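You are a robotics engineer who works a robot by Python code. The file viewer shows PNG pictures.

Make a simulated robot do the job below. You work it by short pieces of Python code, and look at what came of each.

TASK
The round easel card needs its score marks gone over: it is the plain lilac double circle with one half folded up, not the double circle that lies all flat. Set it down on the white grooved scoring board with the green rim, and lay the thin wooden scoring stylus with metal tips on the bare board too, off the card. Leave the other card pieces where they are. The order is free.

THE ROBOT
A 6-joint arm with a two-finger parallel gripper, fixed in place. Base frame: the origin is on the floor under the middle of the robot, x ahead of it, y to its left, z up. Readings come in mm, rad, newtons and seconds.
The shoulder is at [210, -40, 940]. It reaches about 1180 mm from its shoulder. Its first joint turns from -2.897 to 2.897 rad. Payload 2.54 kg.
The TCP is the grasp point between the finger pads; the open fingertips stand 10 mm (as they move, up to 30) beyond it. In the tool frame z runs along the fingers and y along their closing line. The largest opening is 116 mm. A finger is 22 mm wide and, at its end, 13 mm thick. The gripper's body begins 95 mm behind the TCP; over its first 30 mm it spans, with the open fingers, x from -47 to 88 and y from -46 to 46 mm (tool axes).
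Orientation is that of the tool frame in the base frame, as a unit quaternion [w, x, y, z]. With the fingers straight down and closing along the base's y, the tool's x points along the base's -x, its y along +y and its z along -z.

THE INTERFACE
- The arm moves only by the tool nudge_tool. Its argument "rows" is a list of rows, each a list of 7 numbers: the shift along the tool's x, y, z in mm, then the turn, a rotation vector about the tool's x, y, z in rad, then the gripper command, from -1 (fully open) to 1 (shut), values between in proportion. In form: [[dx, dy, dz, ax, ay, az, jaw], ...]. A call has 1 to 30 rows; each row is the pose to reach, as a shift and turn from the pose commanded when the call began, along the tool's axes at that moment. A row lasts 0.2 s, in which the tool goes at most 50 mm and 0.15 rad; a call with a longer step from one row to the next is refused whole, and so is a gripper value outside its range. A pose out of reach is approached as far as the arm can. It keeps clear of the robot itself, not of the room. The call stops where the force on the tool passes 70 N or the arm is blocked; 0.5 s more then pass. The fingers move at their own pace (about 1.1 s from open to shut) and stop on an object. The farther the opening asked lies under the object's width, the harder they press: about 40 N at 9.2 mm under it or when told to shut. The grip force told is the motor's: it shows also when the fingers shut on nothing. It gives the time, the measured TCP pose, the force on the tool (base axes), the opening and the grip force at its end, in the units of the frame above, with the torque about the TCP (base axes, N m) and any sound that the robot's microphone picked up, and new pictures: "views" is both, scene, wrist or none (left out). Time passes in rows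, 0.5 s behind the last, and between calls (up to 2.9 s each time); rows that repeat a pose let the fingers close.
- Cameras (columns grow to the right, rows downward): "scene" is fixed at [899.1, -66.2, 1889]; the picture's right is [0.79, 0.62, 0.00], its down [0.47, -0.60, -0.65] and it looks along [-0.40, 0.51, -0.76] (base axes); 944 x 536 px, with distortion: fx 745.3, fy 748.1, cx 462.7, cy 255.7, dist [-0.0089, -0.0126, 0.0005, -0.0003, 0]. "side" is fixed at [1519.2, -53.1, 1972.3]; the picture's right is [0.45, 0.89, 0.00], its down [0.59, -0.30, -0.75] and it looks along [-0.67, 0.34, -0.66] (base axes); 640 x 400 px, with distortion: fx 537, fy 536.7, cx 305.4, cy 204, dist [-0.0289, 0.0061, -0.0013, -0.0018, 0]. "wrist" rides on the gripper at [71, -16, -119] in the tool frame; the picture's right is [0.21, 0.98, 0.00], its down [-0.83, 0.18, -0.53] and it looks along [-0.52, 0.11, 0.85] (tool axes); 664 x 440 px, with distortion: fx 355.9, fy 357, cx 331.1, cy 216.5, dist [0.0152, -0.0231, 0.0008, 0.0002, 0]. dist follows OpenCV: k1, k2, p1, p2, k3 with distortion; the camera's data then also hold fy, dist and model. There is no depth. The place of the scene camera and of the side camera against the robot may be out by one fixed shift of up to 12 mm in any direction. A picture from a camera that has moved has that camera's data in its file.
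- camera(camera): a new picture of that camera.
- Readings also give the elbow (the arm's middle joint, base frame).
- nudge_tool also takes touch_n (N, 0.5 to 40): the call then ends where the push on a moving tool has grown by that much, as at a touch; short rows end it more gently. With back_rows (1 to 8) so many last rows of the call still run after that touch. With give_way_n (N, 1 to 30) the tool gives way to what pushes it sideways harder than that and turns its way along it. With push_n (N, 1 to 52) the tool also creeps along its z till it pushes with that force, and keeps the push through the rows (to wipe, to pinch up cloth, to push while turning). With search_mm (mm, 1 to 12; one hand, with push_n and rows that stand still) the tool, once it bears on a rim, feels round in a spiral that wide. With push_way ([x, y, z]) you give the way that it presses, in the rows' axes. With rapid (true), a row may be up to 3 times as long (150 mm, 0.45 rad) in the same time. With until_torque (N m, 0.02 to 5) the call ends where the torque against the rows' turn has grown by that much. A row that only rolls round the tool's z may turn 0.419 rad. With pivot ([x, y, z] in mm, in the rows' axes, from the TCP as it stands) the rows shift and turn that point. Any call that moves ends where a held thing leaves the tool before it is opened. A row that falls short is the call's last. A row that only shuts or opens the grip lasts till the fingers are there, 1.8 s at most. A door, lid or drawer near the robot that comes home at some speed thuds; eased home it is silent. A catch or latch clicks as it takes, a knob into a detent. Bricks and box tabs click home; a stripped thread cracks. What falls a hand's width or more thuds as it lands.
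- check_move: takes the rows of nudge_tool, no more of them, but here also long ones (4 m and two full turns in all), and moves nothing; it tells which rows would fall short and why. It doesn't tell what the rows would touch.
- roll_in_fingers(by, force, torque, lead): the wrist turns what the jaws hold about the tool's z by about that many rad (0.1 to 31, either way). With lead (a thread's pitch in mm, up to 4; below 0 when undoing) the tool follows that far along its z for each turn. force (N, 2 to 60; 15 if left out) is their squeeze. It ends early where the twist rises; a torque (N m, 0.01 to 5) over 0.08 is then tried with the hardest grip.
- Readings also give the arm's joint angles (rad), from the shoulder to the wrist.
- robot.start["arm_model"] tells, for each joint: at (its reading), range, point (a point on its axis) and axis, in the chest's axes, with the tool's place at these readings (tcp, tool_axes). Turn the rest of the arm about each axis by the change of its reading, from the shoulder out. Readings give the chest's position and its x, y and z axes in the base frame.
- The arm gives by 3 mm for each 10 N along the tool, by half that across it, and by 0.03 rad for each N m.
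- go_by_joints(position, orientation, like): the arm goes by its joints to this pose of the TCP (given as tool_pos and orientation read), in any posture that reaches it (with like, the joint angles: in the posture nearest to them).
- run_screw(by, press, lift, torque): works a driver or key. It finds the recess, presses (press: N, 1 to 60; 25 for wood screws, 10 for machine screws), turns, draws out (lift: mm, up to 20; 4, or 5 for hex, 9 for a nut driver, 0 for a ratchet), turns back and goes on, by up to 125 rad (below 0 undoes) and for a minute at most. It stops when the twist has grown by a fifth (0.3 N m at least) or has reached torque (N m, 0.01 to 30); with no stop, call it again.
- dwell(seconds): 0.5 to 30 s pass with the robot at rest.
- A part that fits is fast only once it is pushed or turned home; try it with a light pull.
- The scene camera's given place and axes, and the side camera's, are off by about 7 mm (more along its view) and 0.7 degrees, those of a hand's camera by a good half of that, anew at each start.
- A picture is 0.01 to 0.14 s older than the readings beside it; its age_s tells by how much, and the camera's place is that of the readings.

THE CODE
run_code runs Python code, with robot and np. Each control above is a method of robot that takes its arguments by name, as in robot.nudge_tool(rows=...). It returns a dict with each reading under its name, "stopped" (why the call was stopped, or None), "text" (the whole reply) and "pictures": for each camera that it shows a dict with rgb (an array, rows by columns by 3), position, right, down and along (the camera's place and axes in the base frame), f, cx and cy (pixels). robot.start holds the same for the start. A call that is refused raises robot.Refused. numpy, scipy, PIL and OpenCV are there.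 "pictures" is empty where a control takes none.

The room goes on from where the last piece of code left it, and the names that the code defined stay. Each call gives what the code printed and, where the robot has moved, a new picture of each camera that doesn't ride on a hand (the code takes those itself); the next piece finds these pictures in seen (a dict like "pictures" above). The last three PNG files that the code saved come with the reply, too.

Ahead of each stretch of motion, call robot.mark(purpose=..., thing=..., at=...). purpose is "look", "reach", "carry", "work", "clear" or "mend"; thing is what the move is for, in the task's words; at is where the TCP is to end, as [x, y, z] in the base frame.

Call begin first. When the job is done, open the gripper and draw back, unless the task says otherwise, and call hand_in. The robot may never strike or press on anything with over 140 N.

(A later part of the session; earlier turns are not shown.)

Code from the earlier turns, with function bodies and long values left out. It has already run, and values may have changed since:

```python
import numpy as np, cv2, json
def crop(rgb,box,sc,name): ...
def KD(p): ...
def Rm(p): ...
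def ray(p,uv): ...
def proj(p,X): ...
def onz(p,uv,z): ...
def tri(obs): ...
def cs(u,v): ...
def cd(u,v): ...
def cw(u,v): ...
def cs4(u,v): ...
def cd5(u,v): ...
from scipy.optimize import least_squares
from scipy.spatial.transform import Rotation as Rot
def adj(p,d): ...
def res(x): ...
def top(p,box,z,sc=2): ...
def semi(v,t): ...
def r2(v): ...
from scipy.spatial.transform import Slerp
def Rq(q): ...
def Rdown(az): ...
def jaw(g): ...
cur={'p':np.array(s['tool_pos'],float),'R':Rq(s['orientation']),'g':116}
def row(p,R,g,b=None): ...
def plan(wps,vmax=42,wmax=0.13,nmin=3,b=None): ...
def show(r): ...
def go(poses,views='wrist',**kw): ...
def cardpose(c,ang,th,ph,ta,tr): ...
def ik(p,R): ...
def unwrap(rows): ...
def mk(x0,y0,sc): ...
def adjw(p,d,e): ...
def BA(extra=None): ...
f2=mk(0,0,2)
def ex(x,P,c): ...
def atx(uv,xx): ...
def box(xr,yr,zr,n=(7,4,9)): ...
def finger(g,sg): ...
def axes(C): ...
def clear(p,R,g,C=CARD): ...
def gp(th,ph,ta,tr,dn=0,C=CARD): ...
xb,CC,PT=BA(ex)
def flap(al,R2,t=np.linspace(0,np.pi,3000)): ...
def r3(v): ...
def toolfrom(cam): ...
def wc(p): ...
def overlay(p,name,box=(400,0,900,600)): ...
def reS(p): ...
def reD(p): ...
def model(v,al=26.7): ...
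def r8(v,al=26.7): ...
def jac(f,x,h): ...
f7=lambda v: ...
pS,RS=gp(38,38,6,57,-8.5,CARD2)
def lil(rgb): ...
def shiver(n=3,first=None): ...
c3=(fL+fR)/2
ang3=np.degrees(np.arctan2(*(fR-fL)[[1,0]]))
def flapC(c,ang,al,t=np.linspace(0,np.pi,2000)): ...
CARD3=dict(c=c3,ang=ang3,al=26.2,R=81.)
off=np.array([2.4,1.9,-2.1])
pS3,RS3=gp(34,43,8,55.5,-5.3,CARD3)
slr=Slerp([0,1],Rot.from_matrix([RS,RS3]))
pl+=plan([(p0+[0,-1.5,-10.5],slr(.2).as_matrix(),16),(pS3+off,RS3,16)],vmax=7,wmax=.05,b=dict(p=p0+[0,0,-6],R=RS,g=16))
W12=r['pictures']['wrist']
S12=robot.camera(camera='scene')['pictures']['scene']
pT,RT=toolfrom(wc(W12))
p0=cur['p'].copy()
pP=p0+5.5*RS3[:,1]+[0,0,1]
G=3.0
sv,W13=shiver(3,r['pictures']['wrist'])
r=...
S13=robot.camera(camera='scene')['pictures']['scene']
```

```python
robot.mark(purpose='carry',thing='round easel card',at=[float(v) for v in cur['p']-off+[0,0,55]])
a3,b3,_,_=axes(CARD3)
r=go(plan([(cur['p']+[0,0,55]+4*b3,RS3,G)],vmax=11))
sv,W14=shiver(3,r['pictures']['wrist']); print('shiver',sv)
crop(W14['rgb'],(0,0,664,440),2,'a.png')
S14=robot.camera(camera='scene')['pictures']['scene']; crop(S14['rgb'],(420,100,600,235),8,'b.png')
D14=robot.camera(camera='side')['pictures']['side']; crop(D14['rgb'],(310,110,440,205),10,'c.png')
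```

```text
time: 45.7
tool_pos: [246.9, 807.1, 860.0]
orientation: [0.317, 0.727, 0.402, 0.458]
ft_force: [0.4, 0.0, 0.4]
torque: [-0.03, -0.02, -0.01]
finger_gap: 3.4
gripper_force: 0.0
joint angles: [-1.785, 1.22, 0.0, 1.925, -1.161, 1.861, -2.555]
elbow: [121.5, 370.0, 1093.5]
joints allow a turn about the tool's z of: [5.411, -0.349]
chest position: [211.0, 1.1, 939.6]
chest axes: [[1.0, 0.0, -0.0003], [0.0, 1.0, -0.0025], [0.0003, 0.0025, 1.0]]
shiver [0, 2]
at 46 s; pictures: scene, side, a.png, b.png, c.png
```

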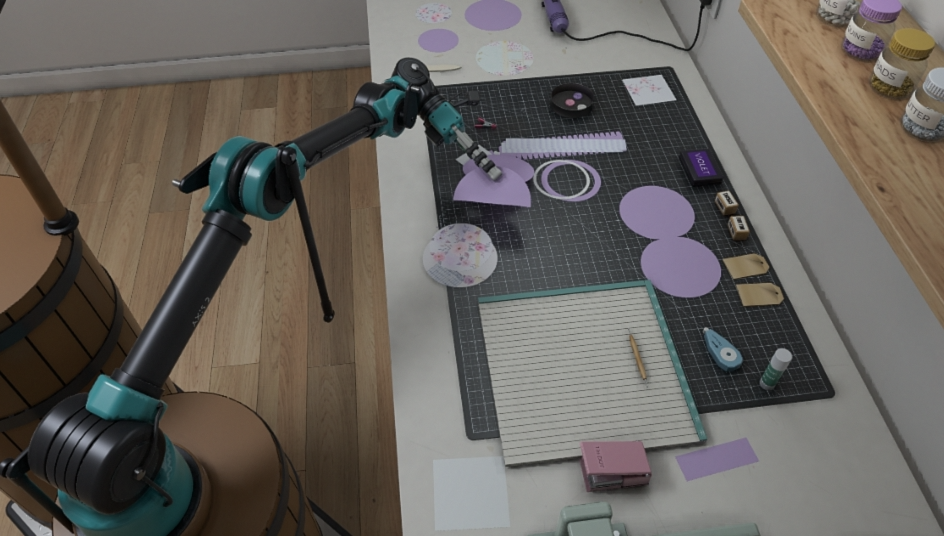

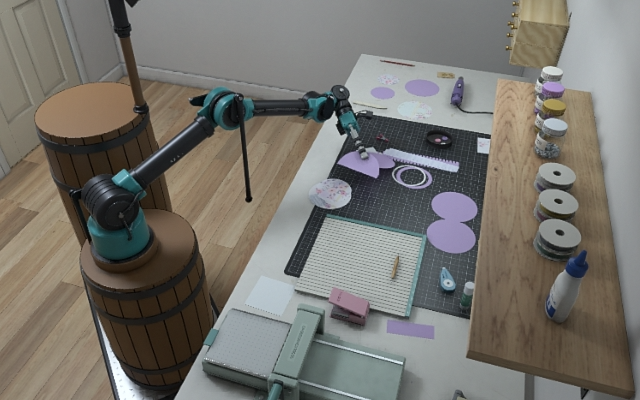

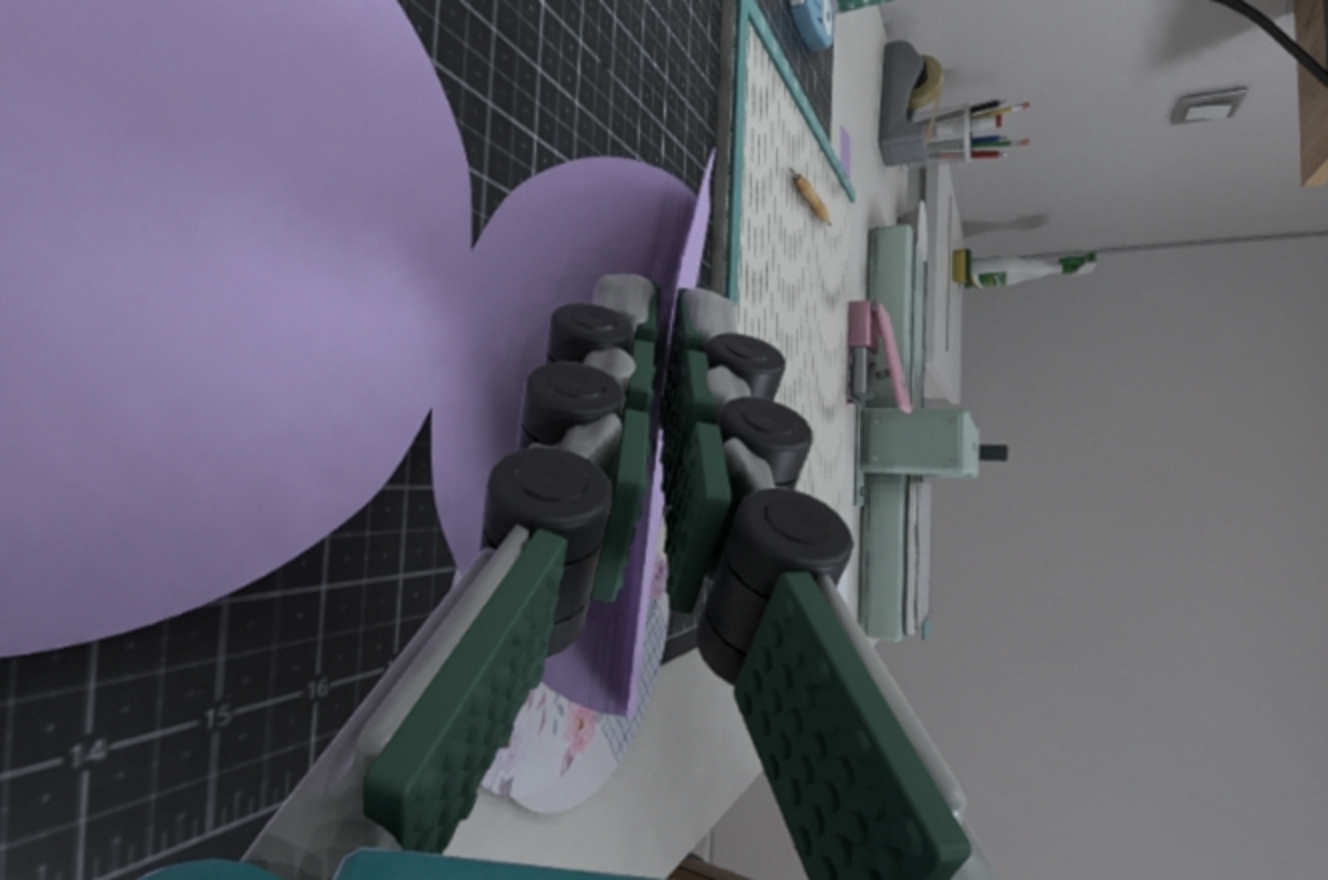

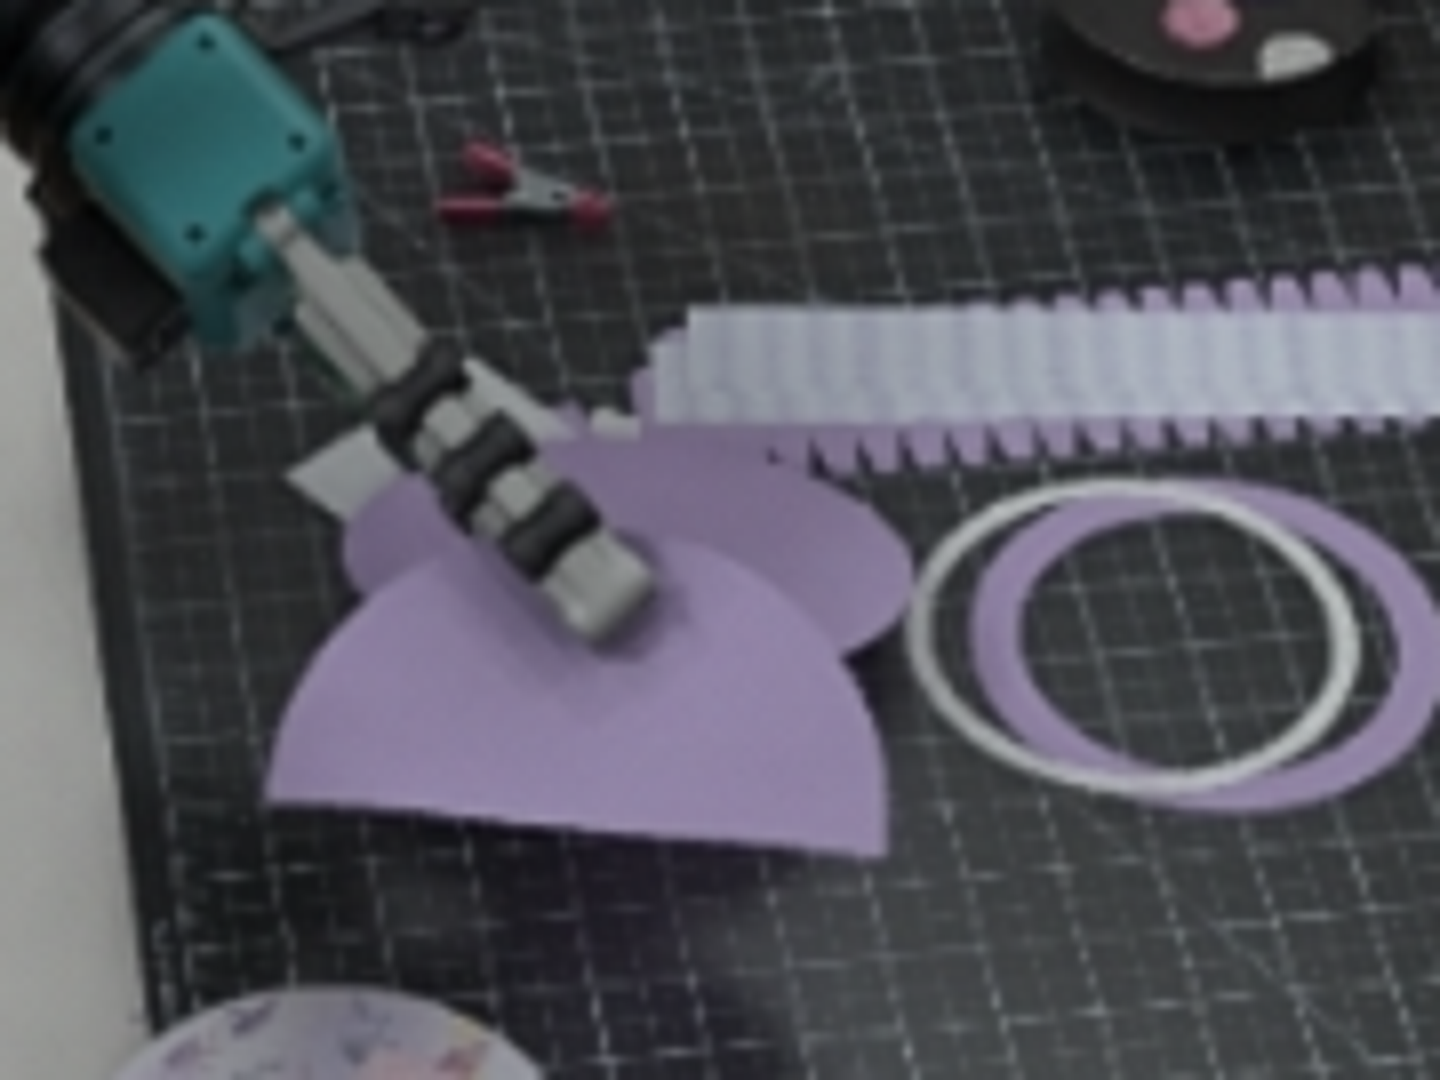

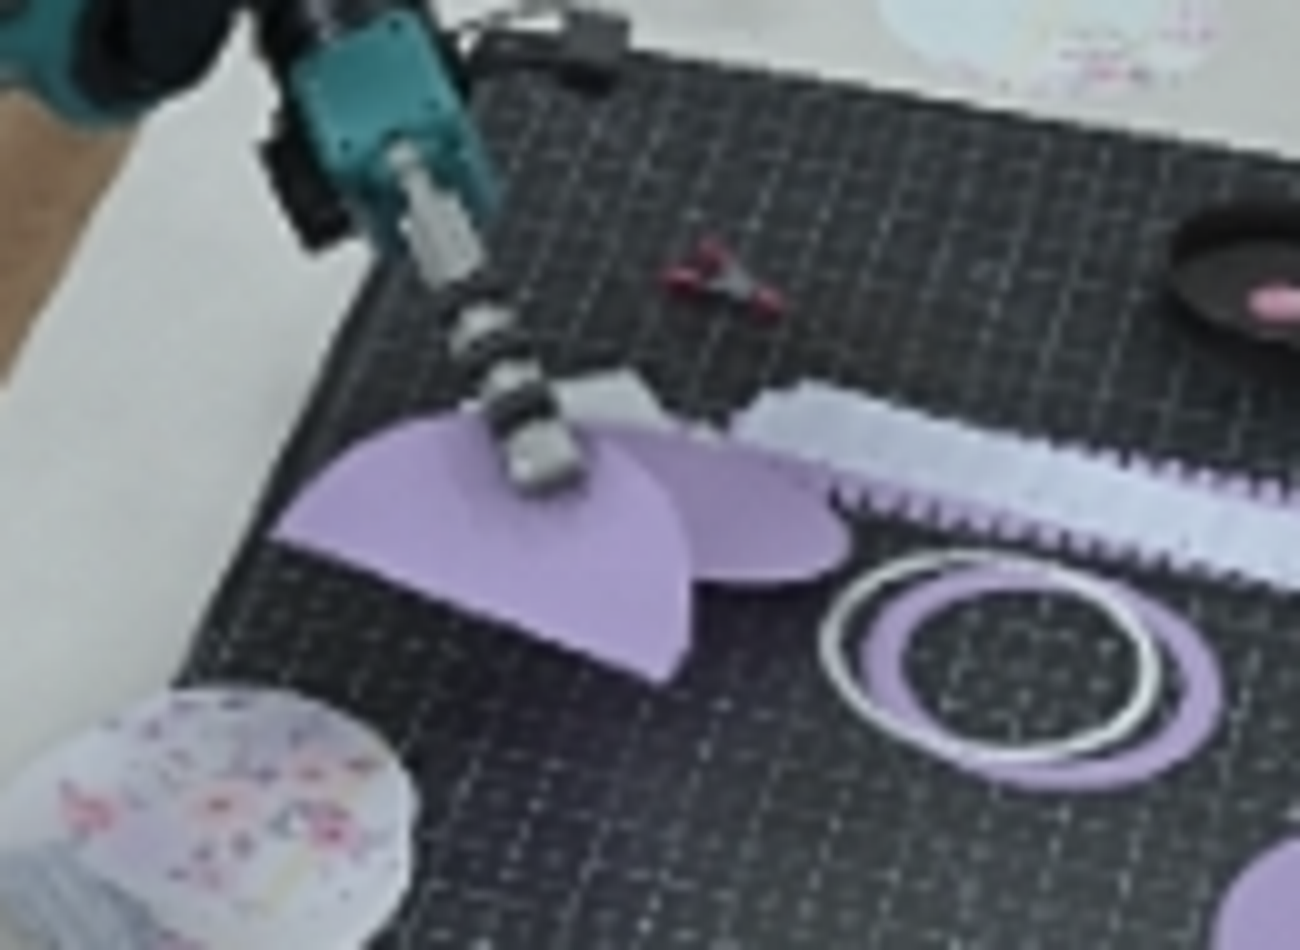

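```python
robot.mark(purpose='carry',thing='round easel card',at=[float(v) for v in cur['p']-off+[0,0,75]])
r=go(plan([(cur['p']+[0,0,75]+10*b3,RS3,G)],vmax=13))
sv,W15=shiver(3,r['pictures']['wrist']); print('shiver',sv)
crop(W15['rgb'],(0,0,664,440),2,'a.png')
S15=robot.camera(camera='scene')['pictures']['scene']; crop(S15['rgb'],(420,80,600,215),8,'b.png')
D15=robot.camera(camera='side')['pictures']['side']; crop(D15['rgb'],(300,95,430,190),10,'c.png')
```

```text
time: 47.6
tool_pos: [242.5, 815.1, 935.4]
orientation: [0.317, 0.727, 0.402, 0.458]
ft_force: [0.6, -0.3, 0.0]
torque: [0.03, 0.02, 0.03]
finger_gap: 3.4
gripper_force: 0.2
joint angles: [-1.789, 1.175, 0.0, 1.775, -1.159, 1.862, -2.553]
elbow: [121.7, 358.6, 1114.1]
joints allow a turn about the tool's z of: [5.411, -0.349]
chest position: [211.0, 1.1, 939.6]
chest axes: [[1.0, 0.0, -0.0003], [0.0, 1.0, -0.0025], [0.0003, 0.0025, 1.0]]
shiver [21, 0]
at 48 s; pictures: scene, side, a.png, b.png, c.png
```

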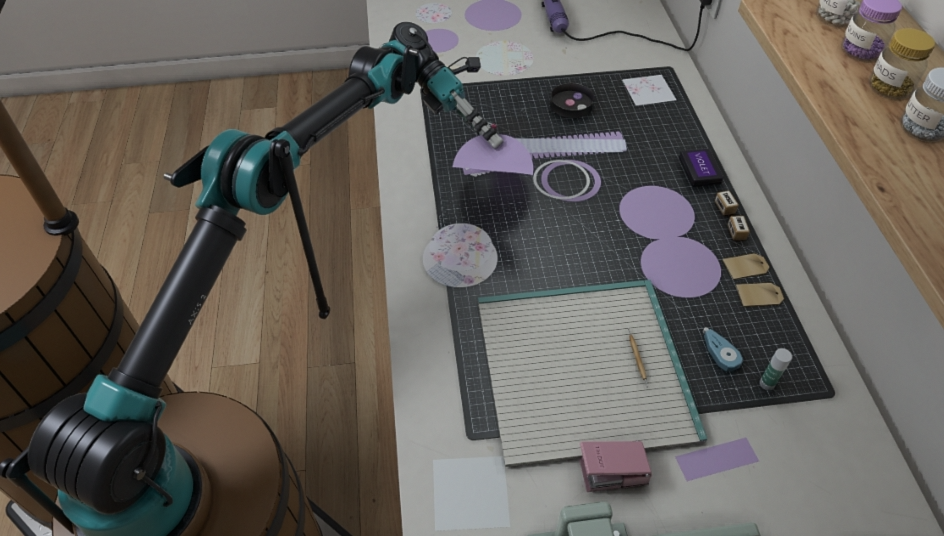

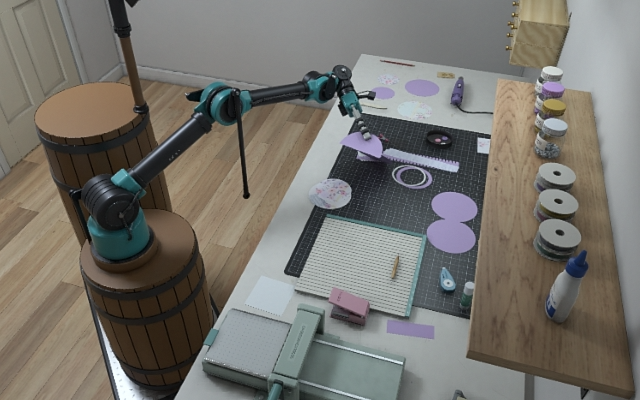

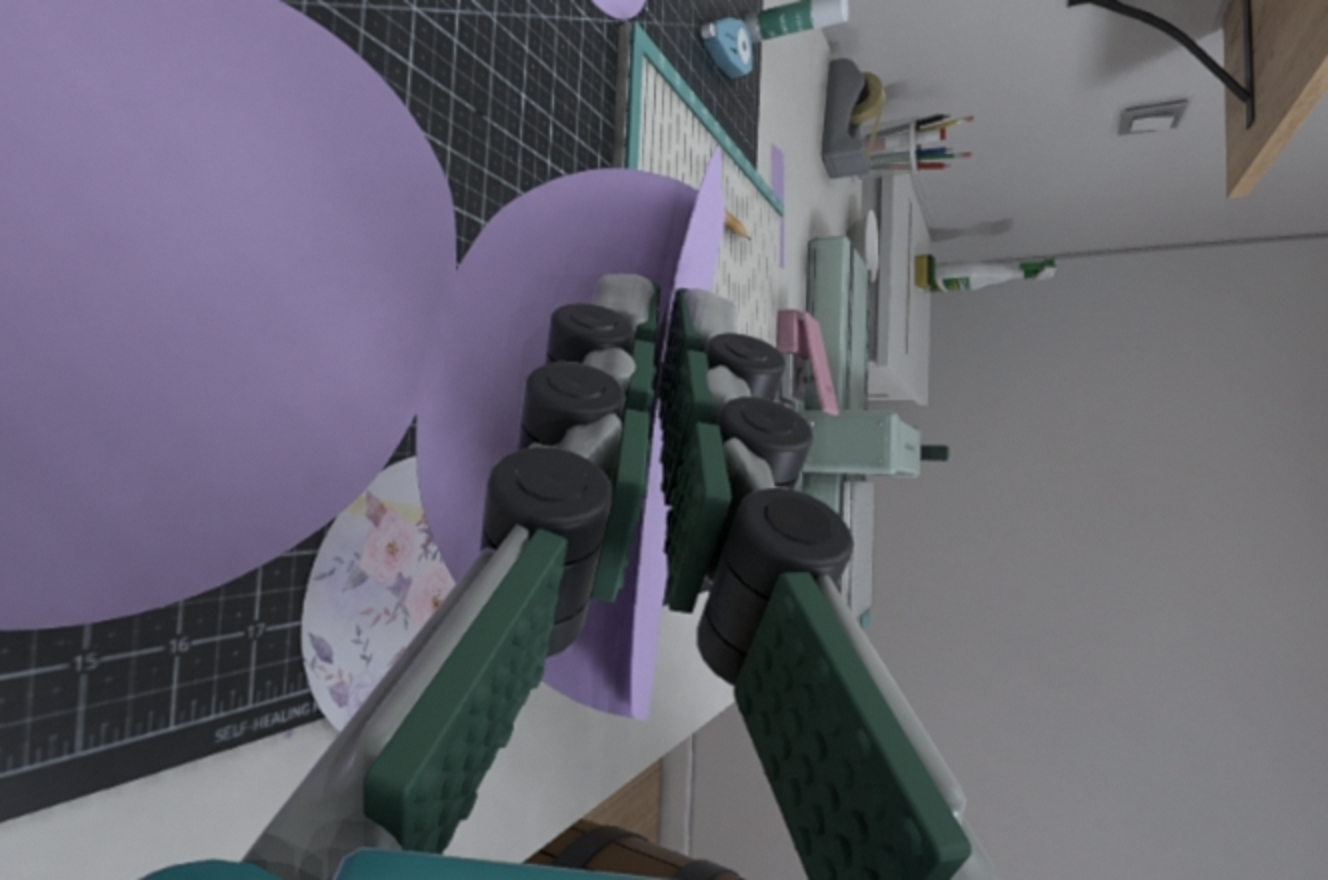

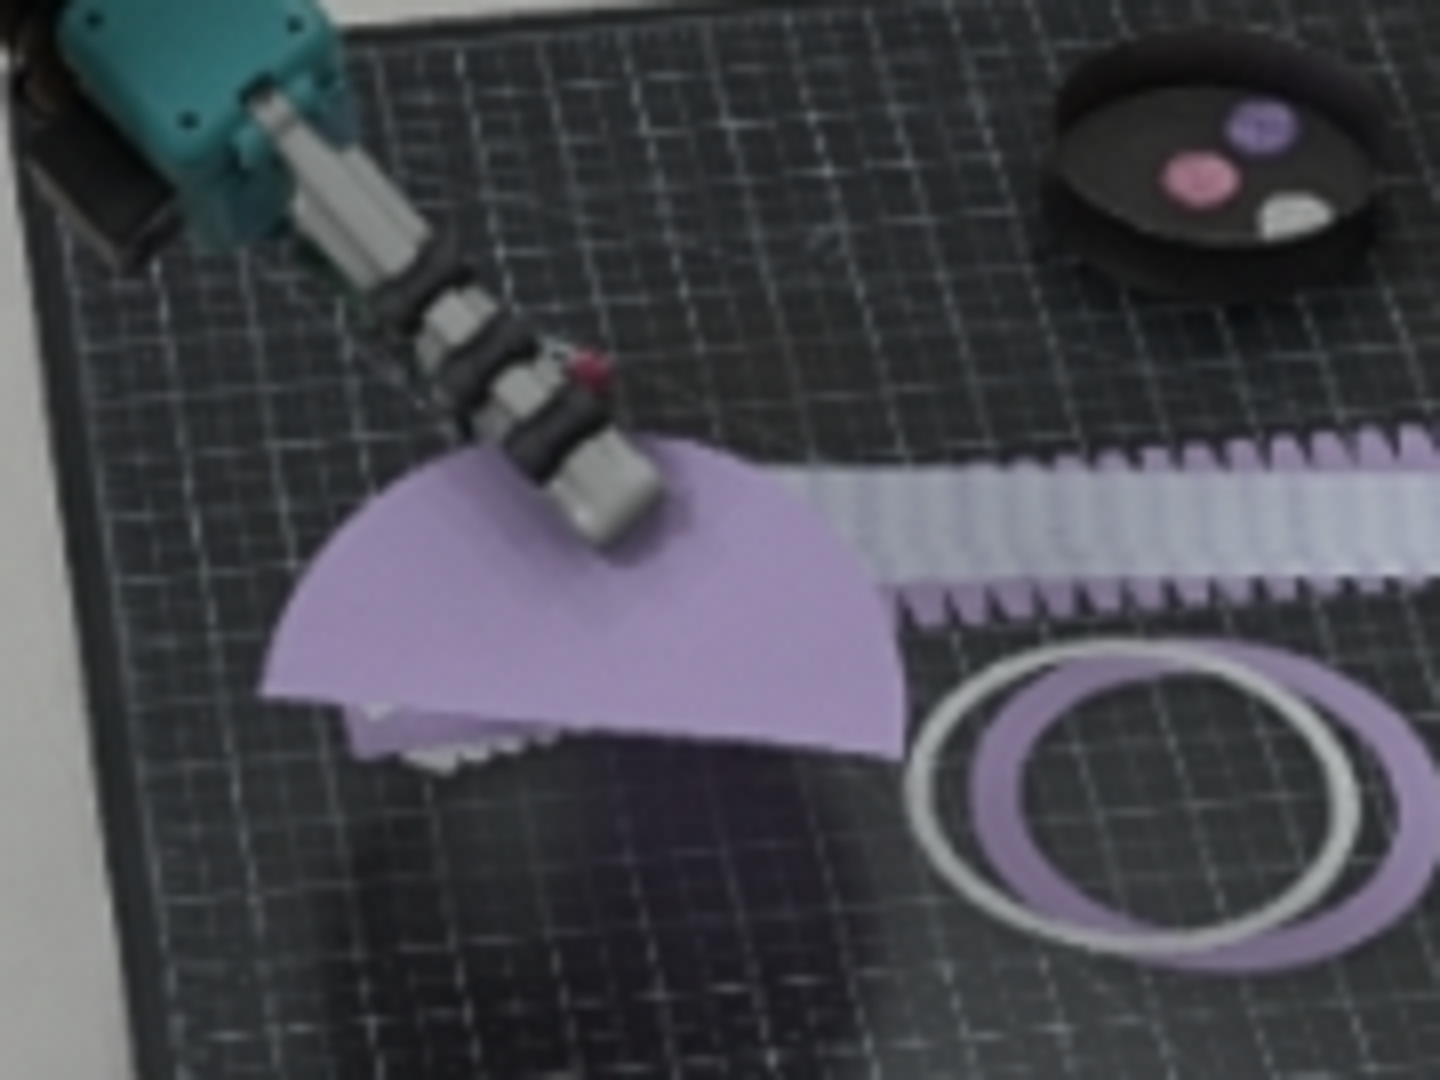

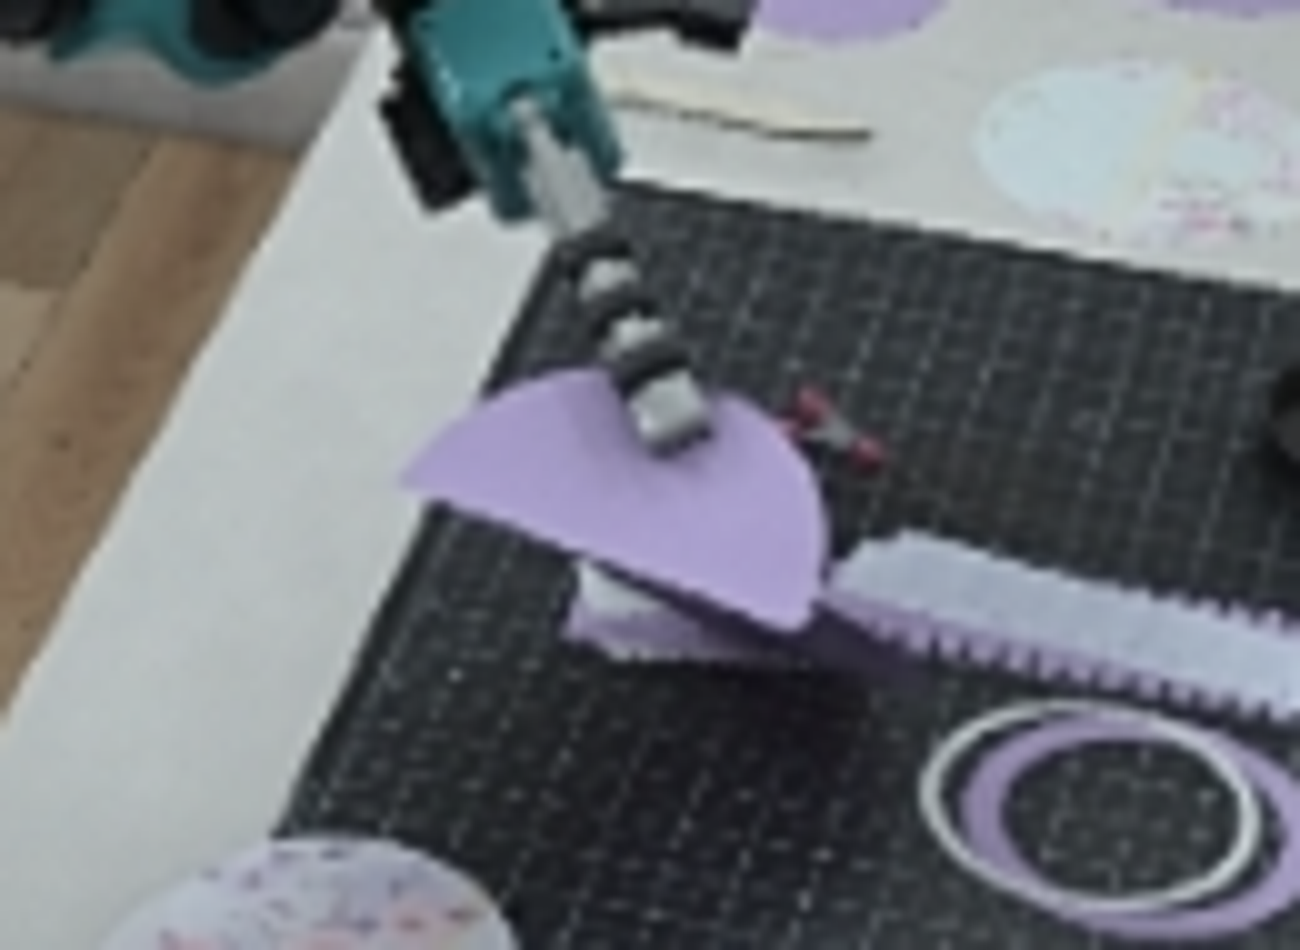

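```python
def hmodel(v):
    # v: fold centre(3), yaw, roll(about b), flap angle, base droop (deg)
    c=np.array(v[:3]); R=Rot.from_euler('ZY',[v[3],v[4]],degrees=True).as_matrix(); a,b,z=R.T
    u=b*np.cos(np.radians(v[5]))+z*np.sin(np.radians(v[5])); d=b*np.cos(np.radians(v[6]))-z*np.sin(np.radians(v[6]))
    t=np.linspace(0,np.pi,900)[:,None]; t2=np.linspace(0,2*np.pi,1500)[:,None]
    fl=c+77.4*np.cos(t)*a+82*np.sin(t)*u; ba=c+149.4*d+76.7*(np.cos(t2)*a+np.sin(t2)*d)
    ih=c+77.4*np.cos(t)*a+77.4*np.sin(t)*d
    return dict(flap=fl,base=ba,inner=ih,fL=fl[-1:],fR=fl[:1],nL=(c+75*d-18.6*a)[None],nR=(c+75*d+18.6*a)[None])
def hfit(obs,v0):
    def f(v):
        M=hmodel(v); out=[]
        for key,p,pts,k in obs:
            uv=proj(p,M[key])
            for q in pts:
                if len(uv)==1: out+=list((uv[0]-q)/k)
                else: out.append(np.min(np.linalg.norm(uv-q,axis=1))/k)
        return np.array(out)
    h=[.3,.3,.3,.2,.2,.2,.2]; o=least_squares(f,v0,jac=lambda x:jac(f,x,h),x_scale=h); M=hmodel(o.x)
    print('cost',round(o.cost,1),o.x,'lowest',M['base'][M['base'][:,2].argmin()]); return o.x
s15=mk(420,80,8); d15=mk(300,95,10); C15=wc(W15)
obs=[('fL',CC['S'],[s15(257,694)],1),('fR',CC['S'],[s15(903,762)],1),('fL',CC['D'],[d15(398,482)],1),('fR',CC['D'],[d15(797,635)],1),('fL',C15,[f2(647,721)],3),
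('flap',CC['S'],[s15(*q) for q in((300,590),(400,487),(700,438),(800,495),(880,600))],1),('flap',CC['D'],[d15(*q) for q in((470,405),(580,368),(760,412),(825,520))],1),('flap',C15,[f2(718,147),f2(690,215),f2(631,690)],3),
('nL',C15,[f2(415,415)],3),('nR',C15,[f2(457,267)],3),('base',C15,[f2(*q) for q in((287,0),(380,75),(440,165),(330,522),(230,582),(120,617),(10,629))],3),
('inner',C15,[f2(*q) for q in((510,200),(600,168),(690,185),(430,530),(580,704))],3)]
v15=hfit(obs,[285,770,900,32,0,25,35])
pT,RT=toolfrom(C15); print(pT,cur['p']-pT,RT.T@(v15[:3]-pT))
```

```text
cost 20.5 [288.22 765.72 908.8   30.48   0.67  21.48  30.69] lowest [190.04 933.52 793.4 ]
[239.57 818.63 936.39] [ 2.4   1.13 -2.85] [-45.11  17.02  60.03]
at 48 s; pictures: none, as the robot has not moved
```

```python
TL=np.array([387.,590.,771.]); e1=np.array([.7075,.7067,0]); e2=np.array([.7067,-.7075,0])
def placeplan(angF,cF):
    CF=dict(c=cF,ang=angF,al=26.2,R=81.); aF,bF,_,_=axes(CF)
    pF,RF=gp(34,43,8,55.5,-5.3,CF)           # seat, fingers open
    return CF,aF,bF,pF,RF
for angF in(45,38,31):
    ctr=TL+125*e1+168*e2; CF0=dict(ang=angF,al=26); bF=axes(CF0)[1]; cF=ctr-113*bF
    CF,aF,bF,pF,RF=placeplan(angF,cF)
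    rows=[row((pF+cur['p'])/2+[0,0,70],RF,3),row(pF+off+32*bF+[0,0,150],RF,3),row(pF+off,RF,3),row(pF+off-80*aF,RF,3),row(pF+off-90*aF+[0,0,100],RF,3)]
    print(angF,cF,pF,ik(pF,RF),ik(pF+32*bF+[0,0,150],RF),robot.check_move(rows=rows)['text'])
print(ik(cur['p'],cur['R']))
```

```text
45 [674.07 479.57 771.  ] [617.58 516.34 809.08] [ -1.24   0.63   1.27  -1.69   0.99  -1.81 558.72] [ -1.29   0.41   1.34  -1.47   1.02  -2.15 583.1 ] every row is in reach
38 [663.73 470.43 771.  ] [612.15 513.81 809.08] [ -1.26   0.66   1.33  -1.56   1.07  -1.84 580.16] [ -1.31   0.46   1.41  -1.39   1.14  -2.16 608.08] every row is in reach
31 [652.36 462.62 771.  ] [606.45 511.96 809.08] [ -1.28   0.7    1.39  -1.44   1.17  -1.87 603.51] [ -1.32   0.51   1.48  -1.31   1.25  -2.16 634.45] every row is in reach
[ -1.79   1.2    2.63  -1.12   1.81  -2.42 908.08]
at 48 s; pictures: scene, side
```

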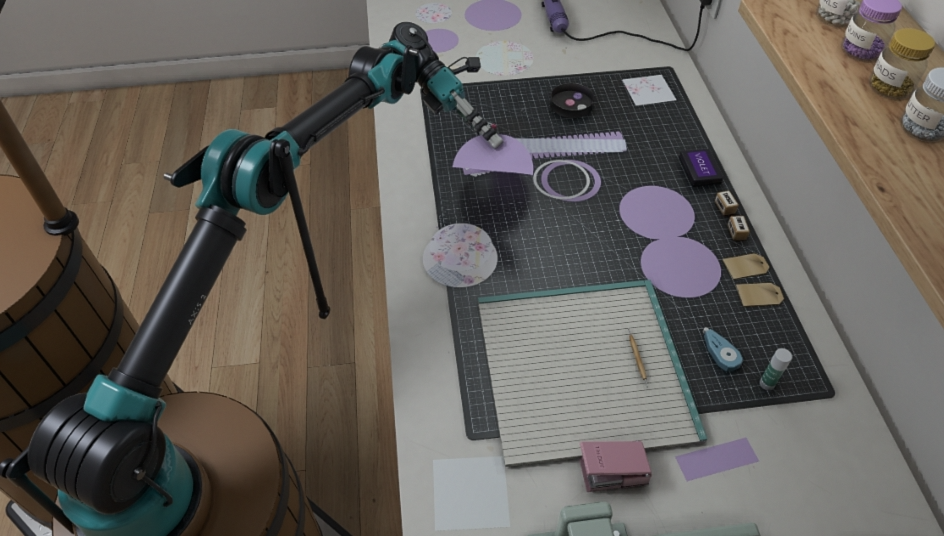

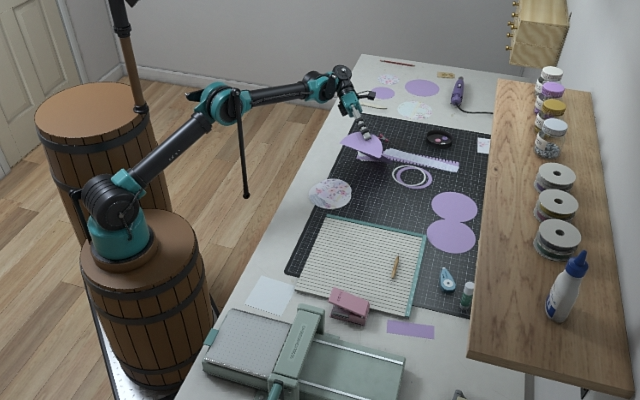

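```python
angF=45; cF=TL+125*e1+168*e2+113*e2; CF,aF,bF,pF,RF=placeplan(angF,cF)
Rz=Rot.from_euler('z',14.0,degrees=True).as_matrix(); RF=Rz@RS3
M=hmodel(v15); tip=M['base'][M['base'][:,2].argmin()]; rel=Rz@(tip-pT)
tipF=cF+226*bF; pH=tipF-rel+[0,0,13]; print(tipF,pH)
p0=cur['p'].copy(); N=22; sl2=Slerp([0,1],Rot.from_matrix([RS3,RF])); pl=[]
for i in range(1,N+1):
    t=i/N; u=10*t**3-15*t**4+6*t**5; u=0.6*u+0.4*(0.5-0.5*np.cos(np.pi*t))
    p=p0+(pH+off-p0)*u+[0,0,26*np.sin(np.pi*u)**0.8]; pl.append((p,sl2(min(u,1)).as_matrix(),G))
print(np.round([np.linalg.norm(pl[i+1][0]-pl[i][0]) for i in range(N-1)]), robot.check_move(rows=[row(*q) for q in pl])['text'])
robot.mark(purpose='carry',thing='round easel card',at=[float(v) for v in pF])
r=go(pl)
sv,W16=shiver(3,r['pictures']['wrist']); print('shiver',sv)
crop(W16['rgb'],(0,0,664,440),2,'a.png')
S16=robot.camera(camera='scene')['pictures']['scene']; crop(S16['rgb'],(460,260,720,480),5,'b.png')
D16=robot.camera(camera='side')['pictures']['side']; crop(D16['rgb'],(280,190,440,330),8,'c.png')
```

```text
[514.21 639.34 771.  ] [590.06 539.84 927.  ]
[ 4.  8. 13. 18. 22. 26. 30. 33. 34. 35. 36. 35. 33. 30. 26. 22. 18. 13.
  8.  4.  1.] every row is in reach
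time: 52.2
tool_pos: [593.3, 538.3, 923.9]
orientation: [0.259, 0.674, 0.486, 0.492]
ft_force: [0.1, -0.3, -0.4]
torque: [0.01, -0.03, 0.0]
finger_gap: 3.4
gripper_force: 0.1
joint angles: [-1.288, 0.517, 0.0, 2.463, -1.145, 1.18, -2.85]
elbow: [270.6, 170.8, 1326.4]
joints allow a turn about the tool's z of: [5.76, 0.0]
chest position: [210.1, 1.2, 939.7]
chest axes: [[1.0, 0.0, -0.0006], [0.0, 1.0, -0.0014], [0.0006, 0.0014, 1.0]]
shiver [146, 36]
at 52 s; pictures: scene, side, a.png, b.png, c.png
```

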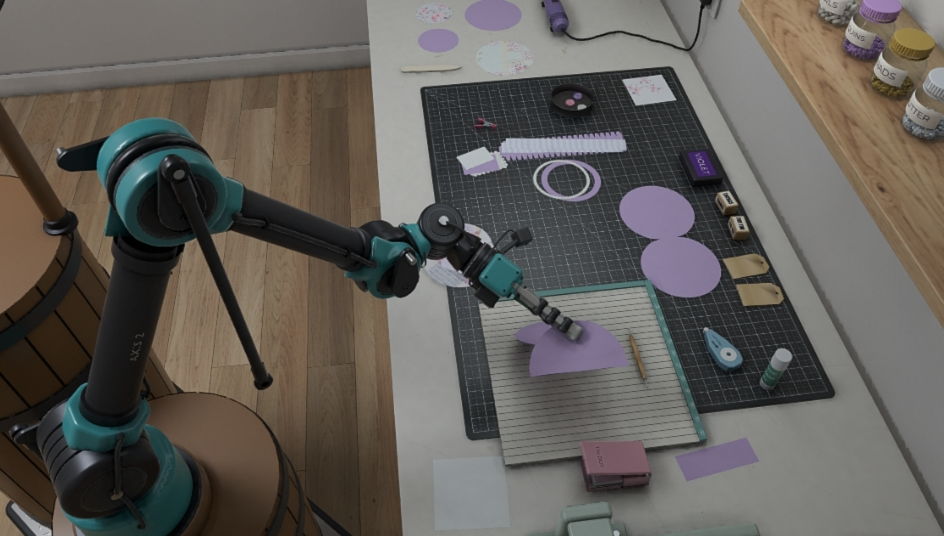

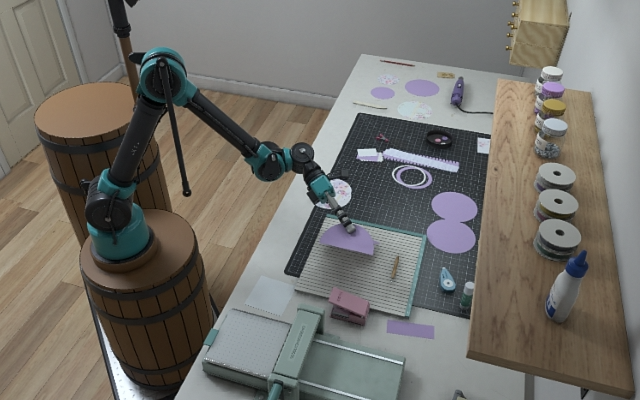

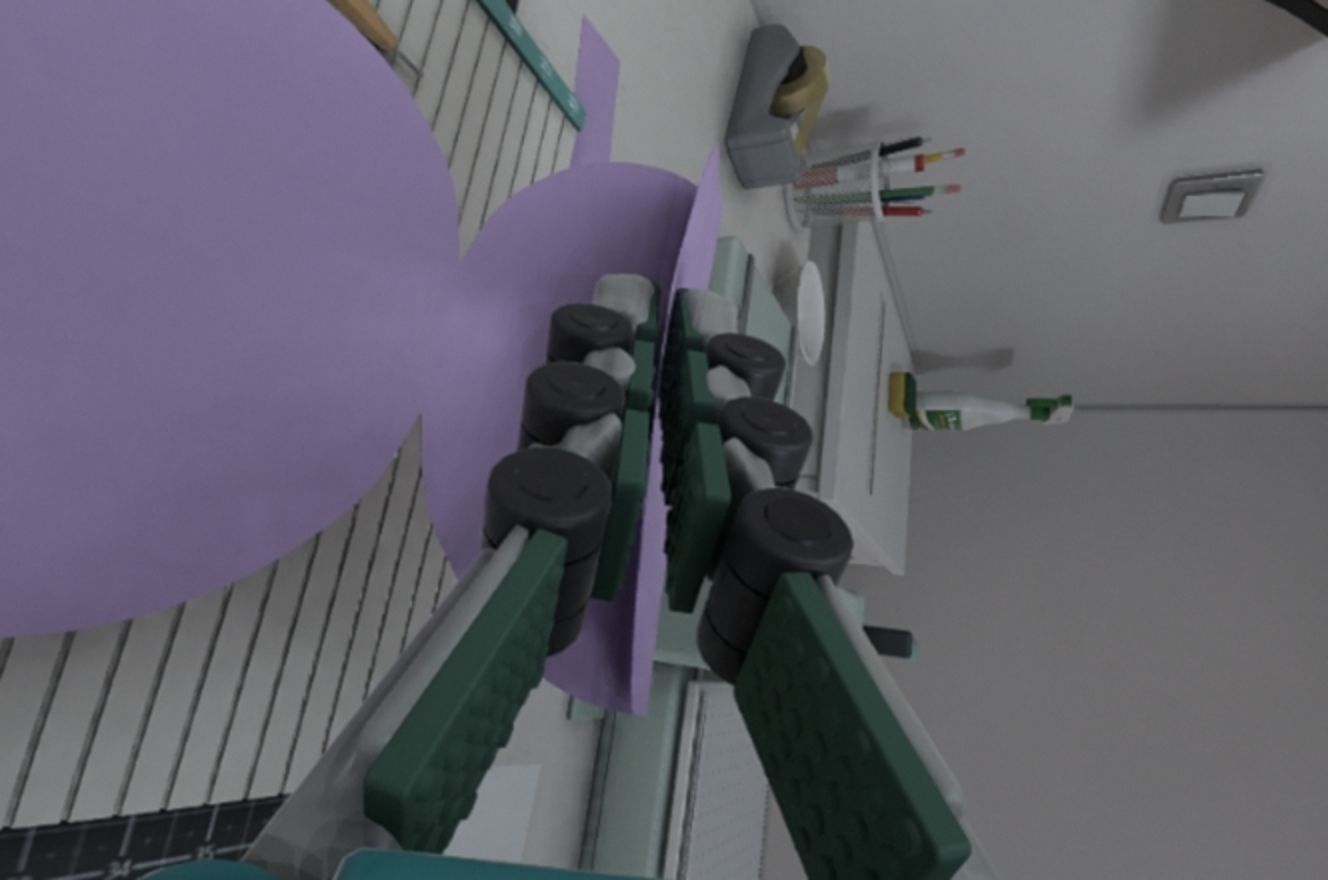

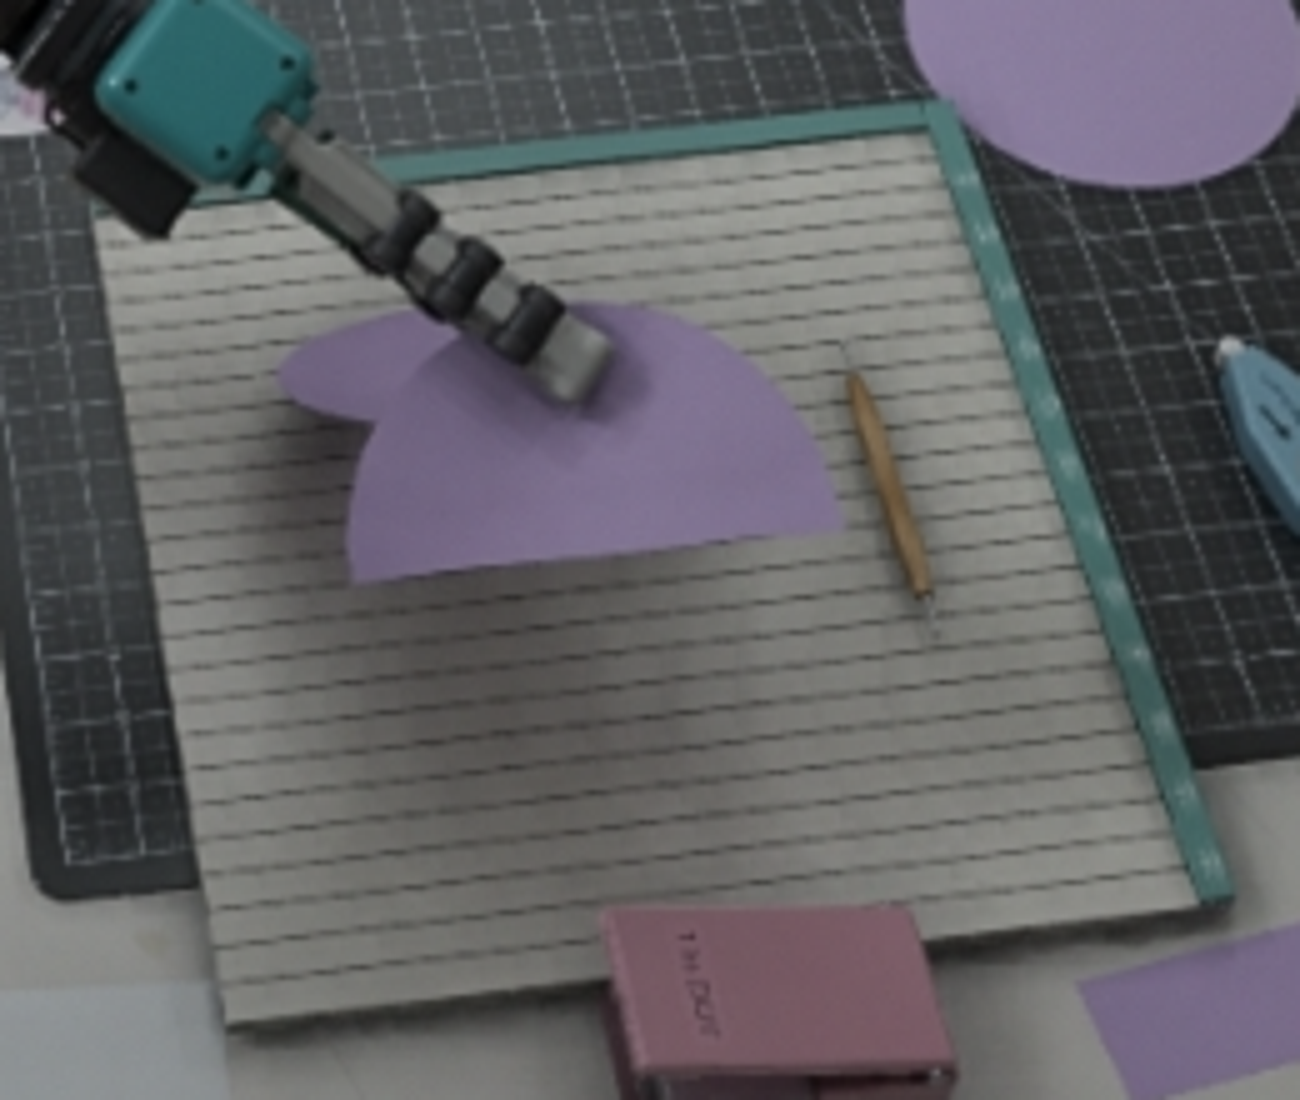

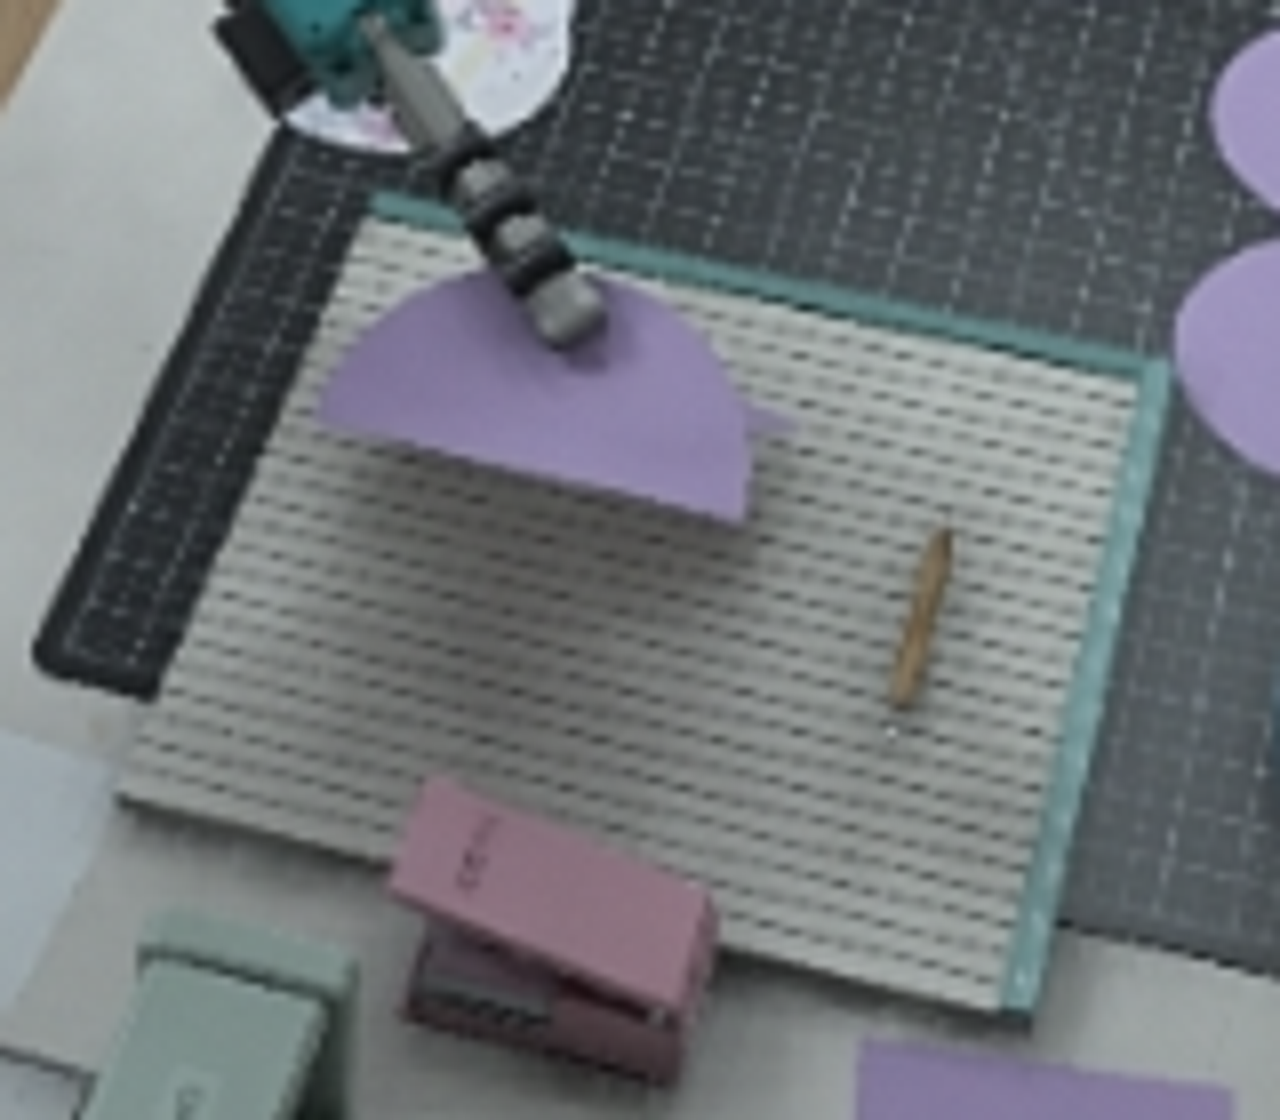

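```python
s16=mk(460,260,5); d16=mk(280,190,8); C16=wc(W16)
obs=[('fL',CC['S'],[s16(351,583)],1),('fR',CC['S'],[s16(846,530)],1),('fL',CC['D'],[d16(315,416)],1),('fR',CC['D'],[d16(745,526)],1),('fL',C16,[f2(646,716)],3),
('flap',CC['S'],[s16(*q) for q in((352,480),(385,405),(440,348),(620,304),(710,333),(795,420))],1),('flap',C16,[f2(717,146),f2(690,215),f2(631,690)],3),
('nL',C16,[f2(420,414)],3),('nR',C16,[f2(460,261)],3),('base',C16,[f2(*q) for q in((327,0),(400,80),(447,175),(350,508),(270,566),(140,616),(10,636))],3),
('base',CC['S'],[s16(*q) for q in((277,375),(330,330),(390,312),(330,412))],1)]
v16=hfit(obs,[650,500,895,45,0,22,30])
pT,RT=toolfrom(C16); off16=cur['p']-pT; fT=RT.T@(v16[:3]-pT); print(pT,off16,fT)
M=hmodel(v16); tip=M['base'][M['base'][:,2].argmin()]; print('tip e1,e2',(tip-TL)@e1,(tip-TL)@e2)
ZB=771.0
aF,bF,_,_=axes(dict(ang=v16[3],al=26)); tipB=np.r_[tip[:2],ZB+.5]; cF=tipB-226*bF; print('fold e1,e2',(cF-TL)@e1,(cF-TL)@e2)
b0d=v16[6]; way=[]
for be in np.linspace(b0d,1.5,7):
    k=(b0d-be)/(b0d-1.5); fold=tipB-226*np.cos(np.radians(be))*bF+[0,0,226*np.sin(np.radians(be))]
    ft=fT*(1-k)+np.array([fT[0]-1,8,fT[2]+2])*k; way.append(fold-RT@ft)
CF=dict(c=cF,ang=v16[3],al=26.2,R=81.)
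for q in way: print(q,clear(q,RT,3,CF)['lo_table'])
pOpen=way[-1]-5.5*RT[:,1]+[0,0,1.5]; print(pOpen,clear(pOpen,RT,16,CF))
for d in(20,40,60,80): print(d,clear(pOpen-d*aF,RT,16,CF))
```

```text
cost 28.6 [652.44 499.63 898.52  44.28  -0.77  18.66  33.33] lowest [520.32 634.63 774.28]
[590.36 540.67 923.66] [2.11 1.08 1.24] [-45.1   20.6   60.92]
tip e1,e2 125.8583689499524 62.64219123736342
fold e1,e2 123.14122462395031 288.62372551251536
[590.07 540.47 920.82] 121.3
[598.07 532.11 904.76] 105.2
[604.88 524.97 887.79] 88.2
[610.45 519.11 870.07] 70.5
[614.72 514.57 851.77] 52.2
[617.68 511.39 833.06] 33.5
[619.29 509.59 814.13] 14.6
[617.06 511.76 811.09] {'lo_flap': 3.9, 'lo_table': 6.2, 'up_flap': 8.1, 'bodyN': 18.8, 'bodyR': 25.4, 'reach': 551}
20 {'lo_flap': 4.3, 'lo_table': 6.2, 'up_flap': 8.1, 'bodyN': 18.8, 'bodyR': 25.4, 'reach': 533}
40 {'lo_flap': 5.0, 'lo_table': 6.2, 'up_flap': 8.1, 'bodyN': 18.8, 'bodyR': 25.4, 'reach': 515}
60 {'lo_flap': None, 'lo_table': 6.2, 'up_flap': 8.1, 'bodyN': 18.8, 'bodyR': 25.4, 'reach': 498}
80 {'lo_flap': None, 'lo_table': 6.2, 'up_flap': None, 'bodyN': 18.8, 'bodyR': 25.4, 'reach': 480}
at 52 s; pictures: none, as the robot has not moved
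```

```python
robot.mark(purpose='carry',thing='round easel card',at=[float(v) for v in way[-1]])
pl=plan([(q+off16,RF,G) for q in way[1:]],vmax=14)
pe=pl[-1][0]; po=pOpen+off16
print(len(pl),robot.check_move(rows=[row(*q) for q in pl]+[row(po-75*aF,RF,16),row(po-95*aF+[0,0,60],RF,16)])['text'])
r=go(pl,views='none')
robot.mark(purpose='clear',thing='round easel card',at=[float(v) for v in pOpen])
r=go([(pe+(po-pe)*.3,RF,7),(pe+(po-pe)*.7,RF,11.5),(po,RF,16),(po,RF,16)])
W17=r['pictures']['wrist']; crop(W17['rgb'],(0,0,664,440),2,'a.png')
S17=robot.camera(camera='scene')['pictures']['scene']; crop(S17['rgb'],(460,260,720,480),5,'b.png')
pT,RT=toolfrom(wc(W17)); print(pT,cur['p']-pT,clear(pT,RT,16,CF))
```

```text
10 every row is in reach
time: 54.6
tool_pos: [621.1, 506.9, 815.2]
orientation: [0.258, 0.674, 0.487, 0.492]
ft_force: [0.8, 0.3, 0.6]
torque: [0.02, 0.02, 0.0]
finger_gap: 3.4
gripper_force: 0.3
joint angles: [-1.223, 0.724, 0.0, 2.744, -1.134, 1.121, -2.88]
elbow: [309.4, 235.9, 1273.9]
joints allow a turn about the tool's z of: [5.76, 0.0]
chest position: [210.1, 1.3, 939.7]
chest axes: [[1.0, 0.0, -0.0006], [0.0, 1.0, -0.0015], [0.0006, 0.0015, 1.0]]
time: 55.6
tool_pos: [619.4, 510.7, 810.8]
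orientation: [0.26, 0.674, 0.487, 0.491]
ft_force: [0.0, -0.4, -0.1]
torque: [0.02, -0.04, 0.03]
finger_gap: 16.5
gripper_force: 0.1
joint angles: [-1.227, 0.731, 0.0, 2.747, -1.133, 1.126, -2.88]
elbow: [307.2, 239.7, 1271.3]
joints allow a turn about the tool's z of: [5.76, 0.0]
chest position: [210.1, 1.3, 939.7]
chest axes: [[1.0, 0.0, -0.0006], [0.0, 1.0, -0.0014], [0.0006, 0.0014, 1.0]]
[617.66 510.88 811.06] [1.5  1.95 1.27] {'lo_flap': 3.3, 'lo_table': 6.1, 'up_flap': 8.5, 'bodyN': 19.1, 'bodyR': 25.7, 'reach': 550}
at 56 s; pictures: scene, side, a.png, b.png
```

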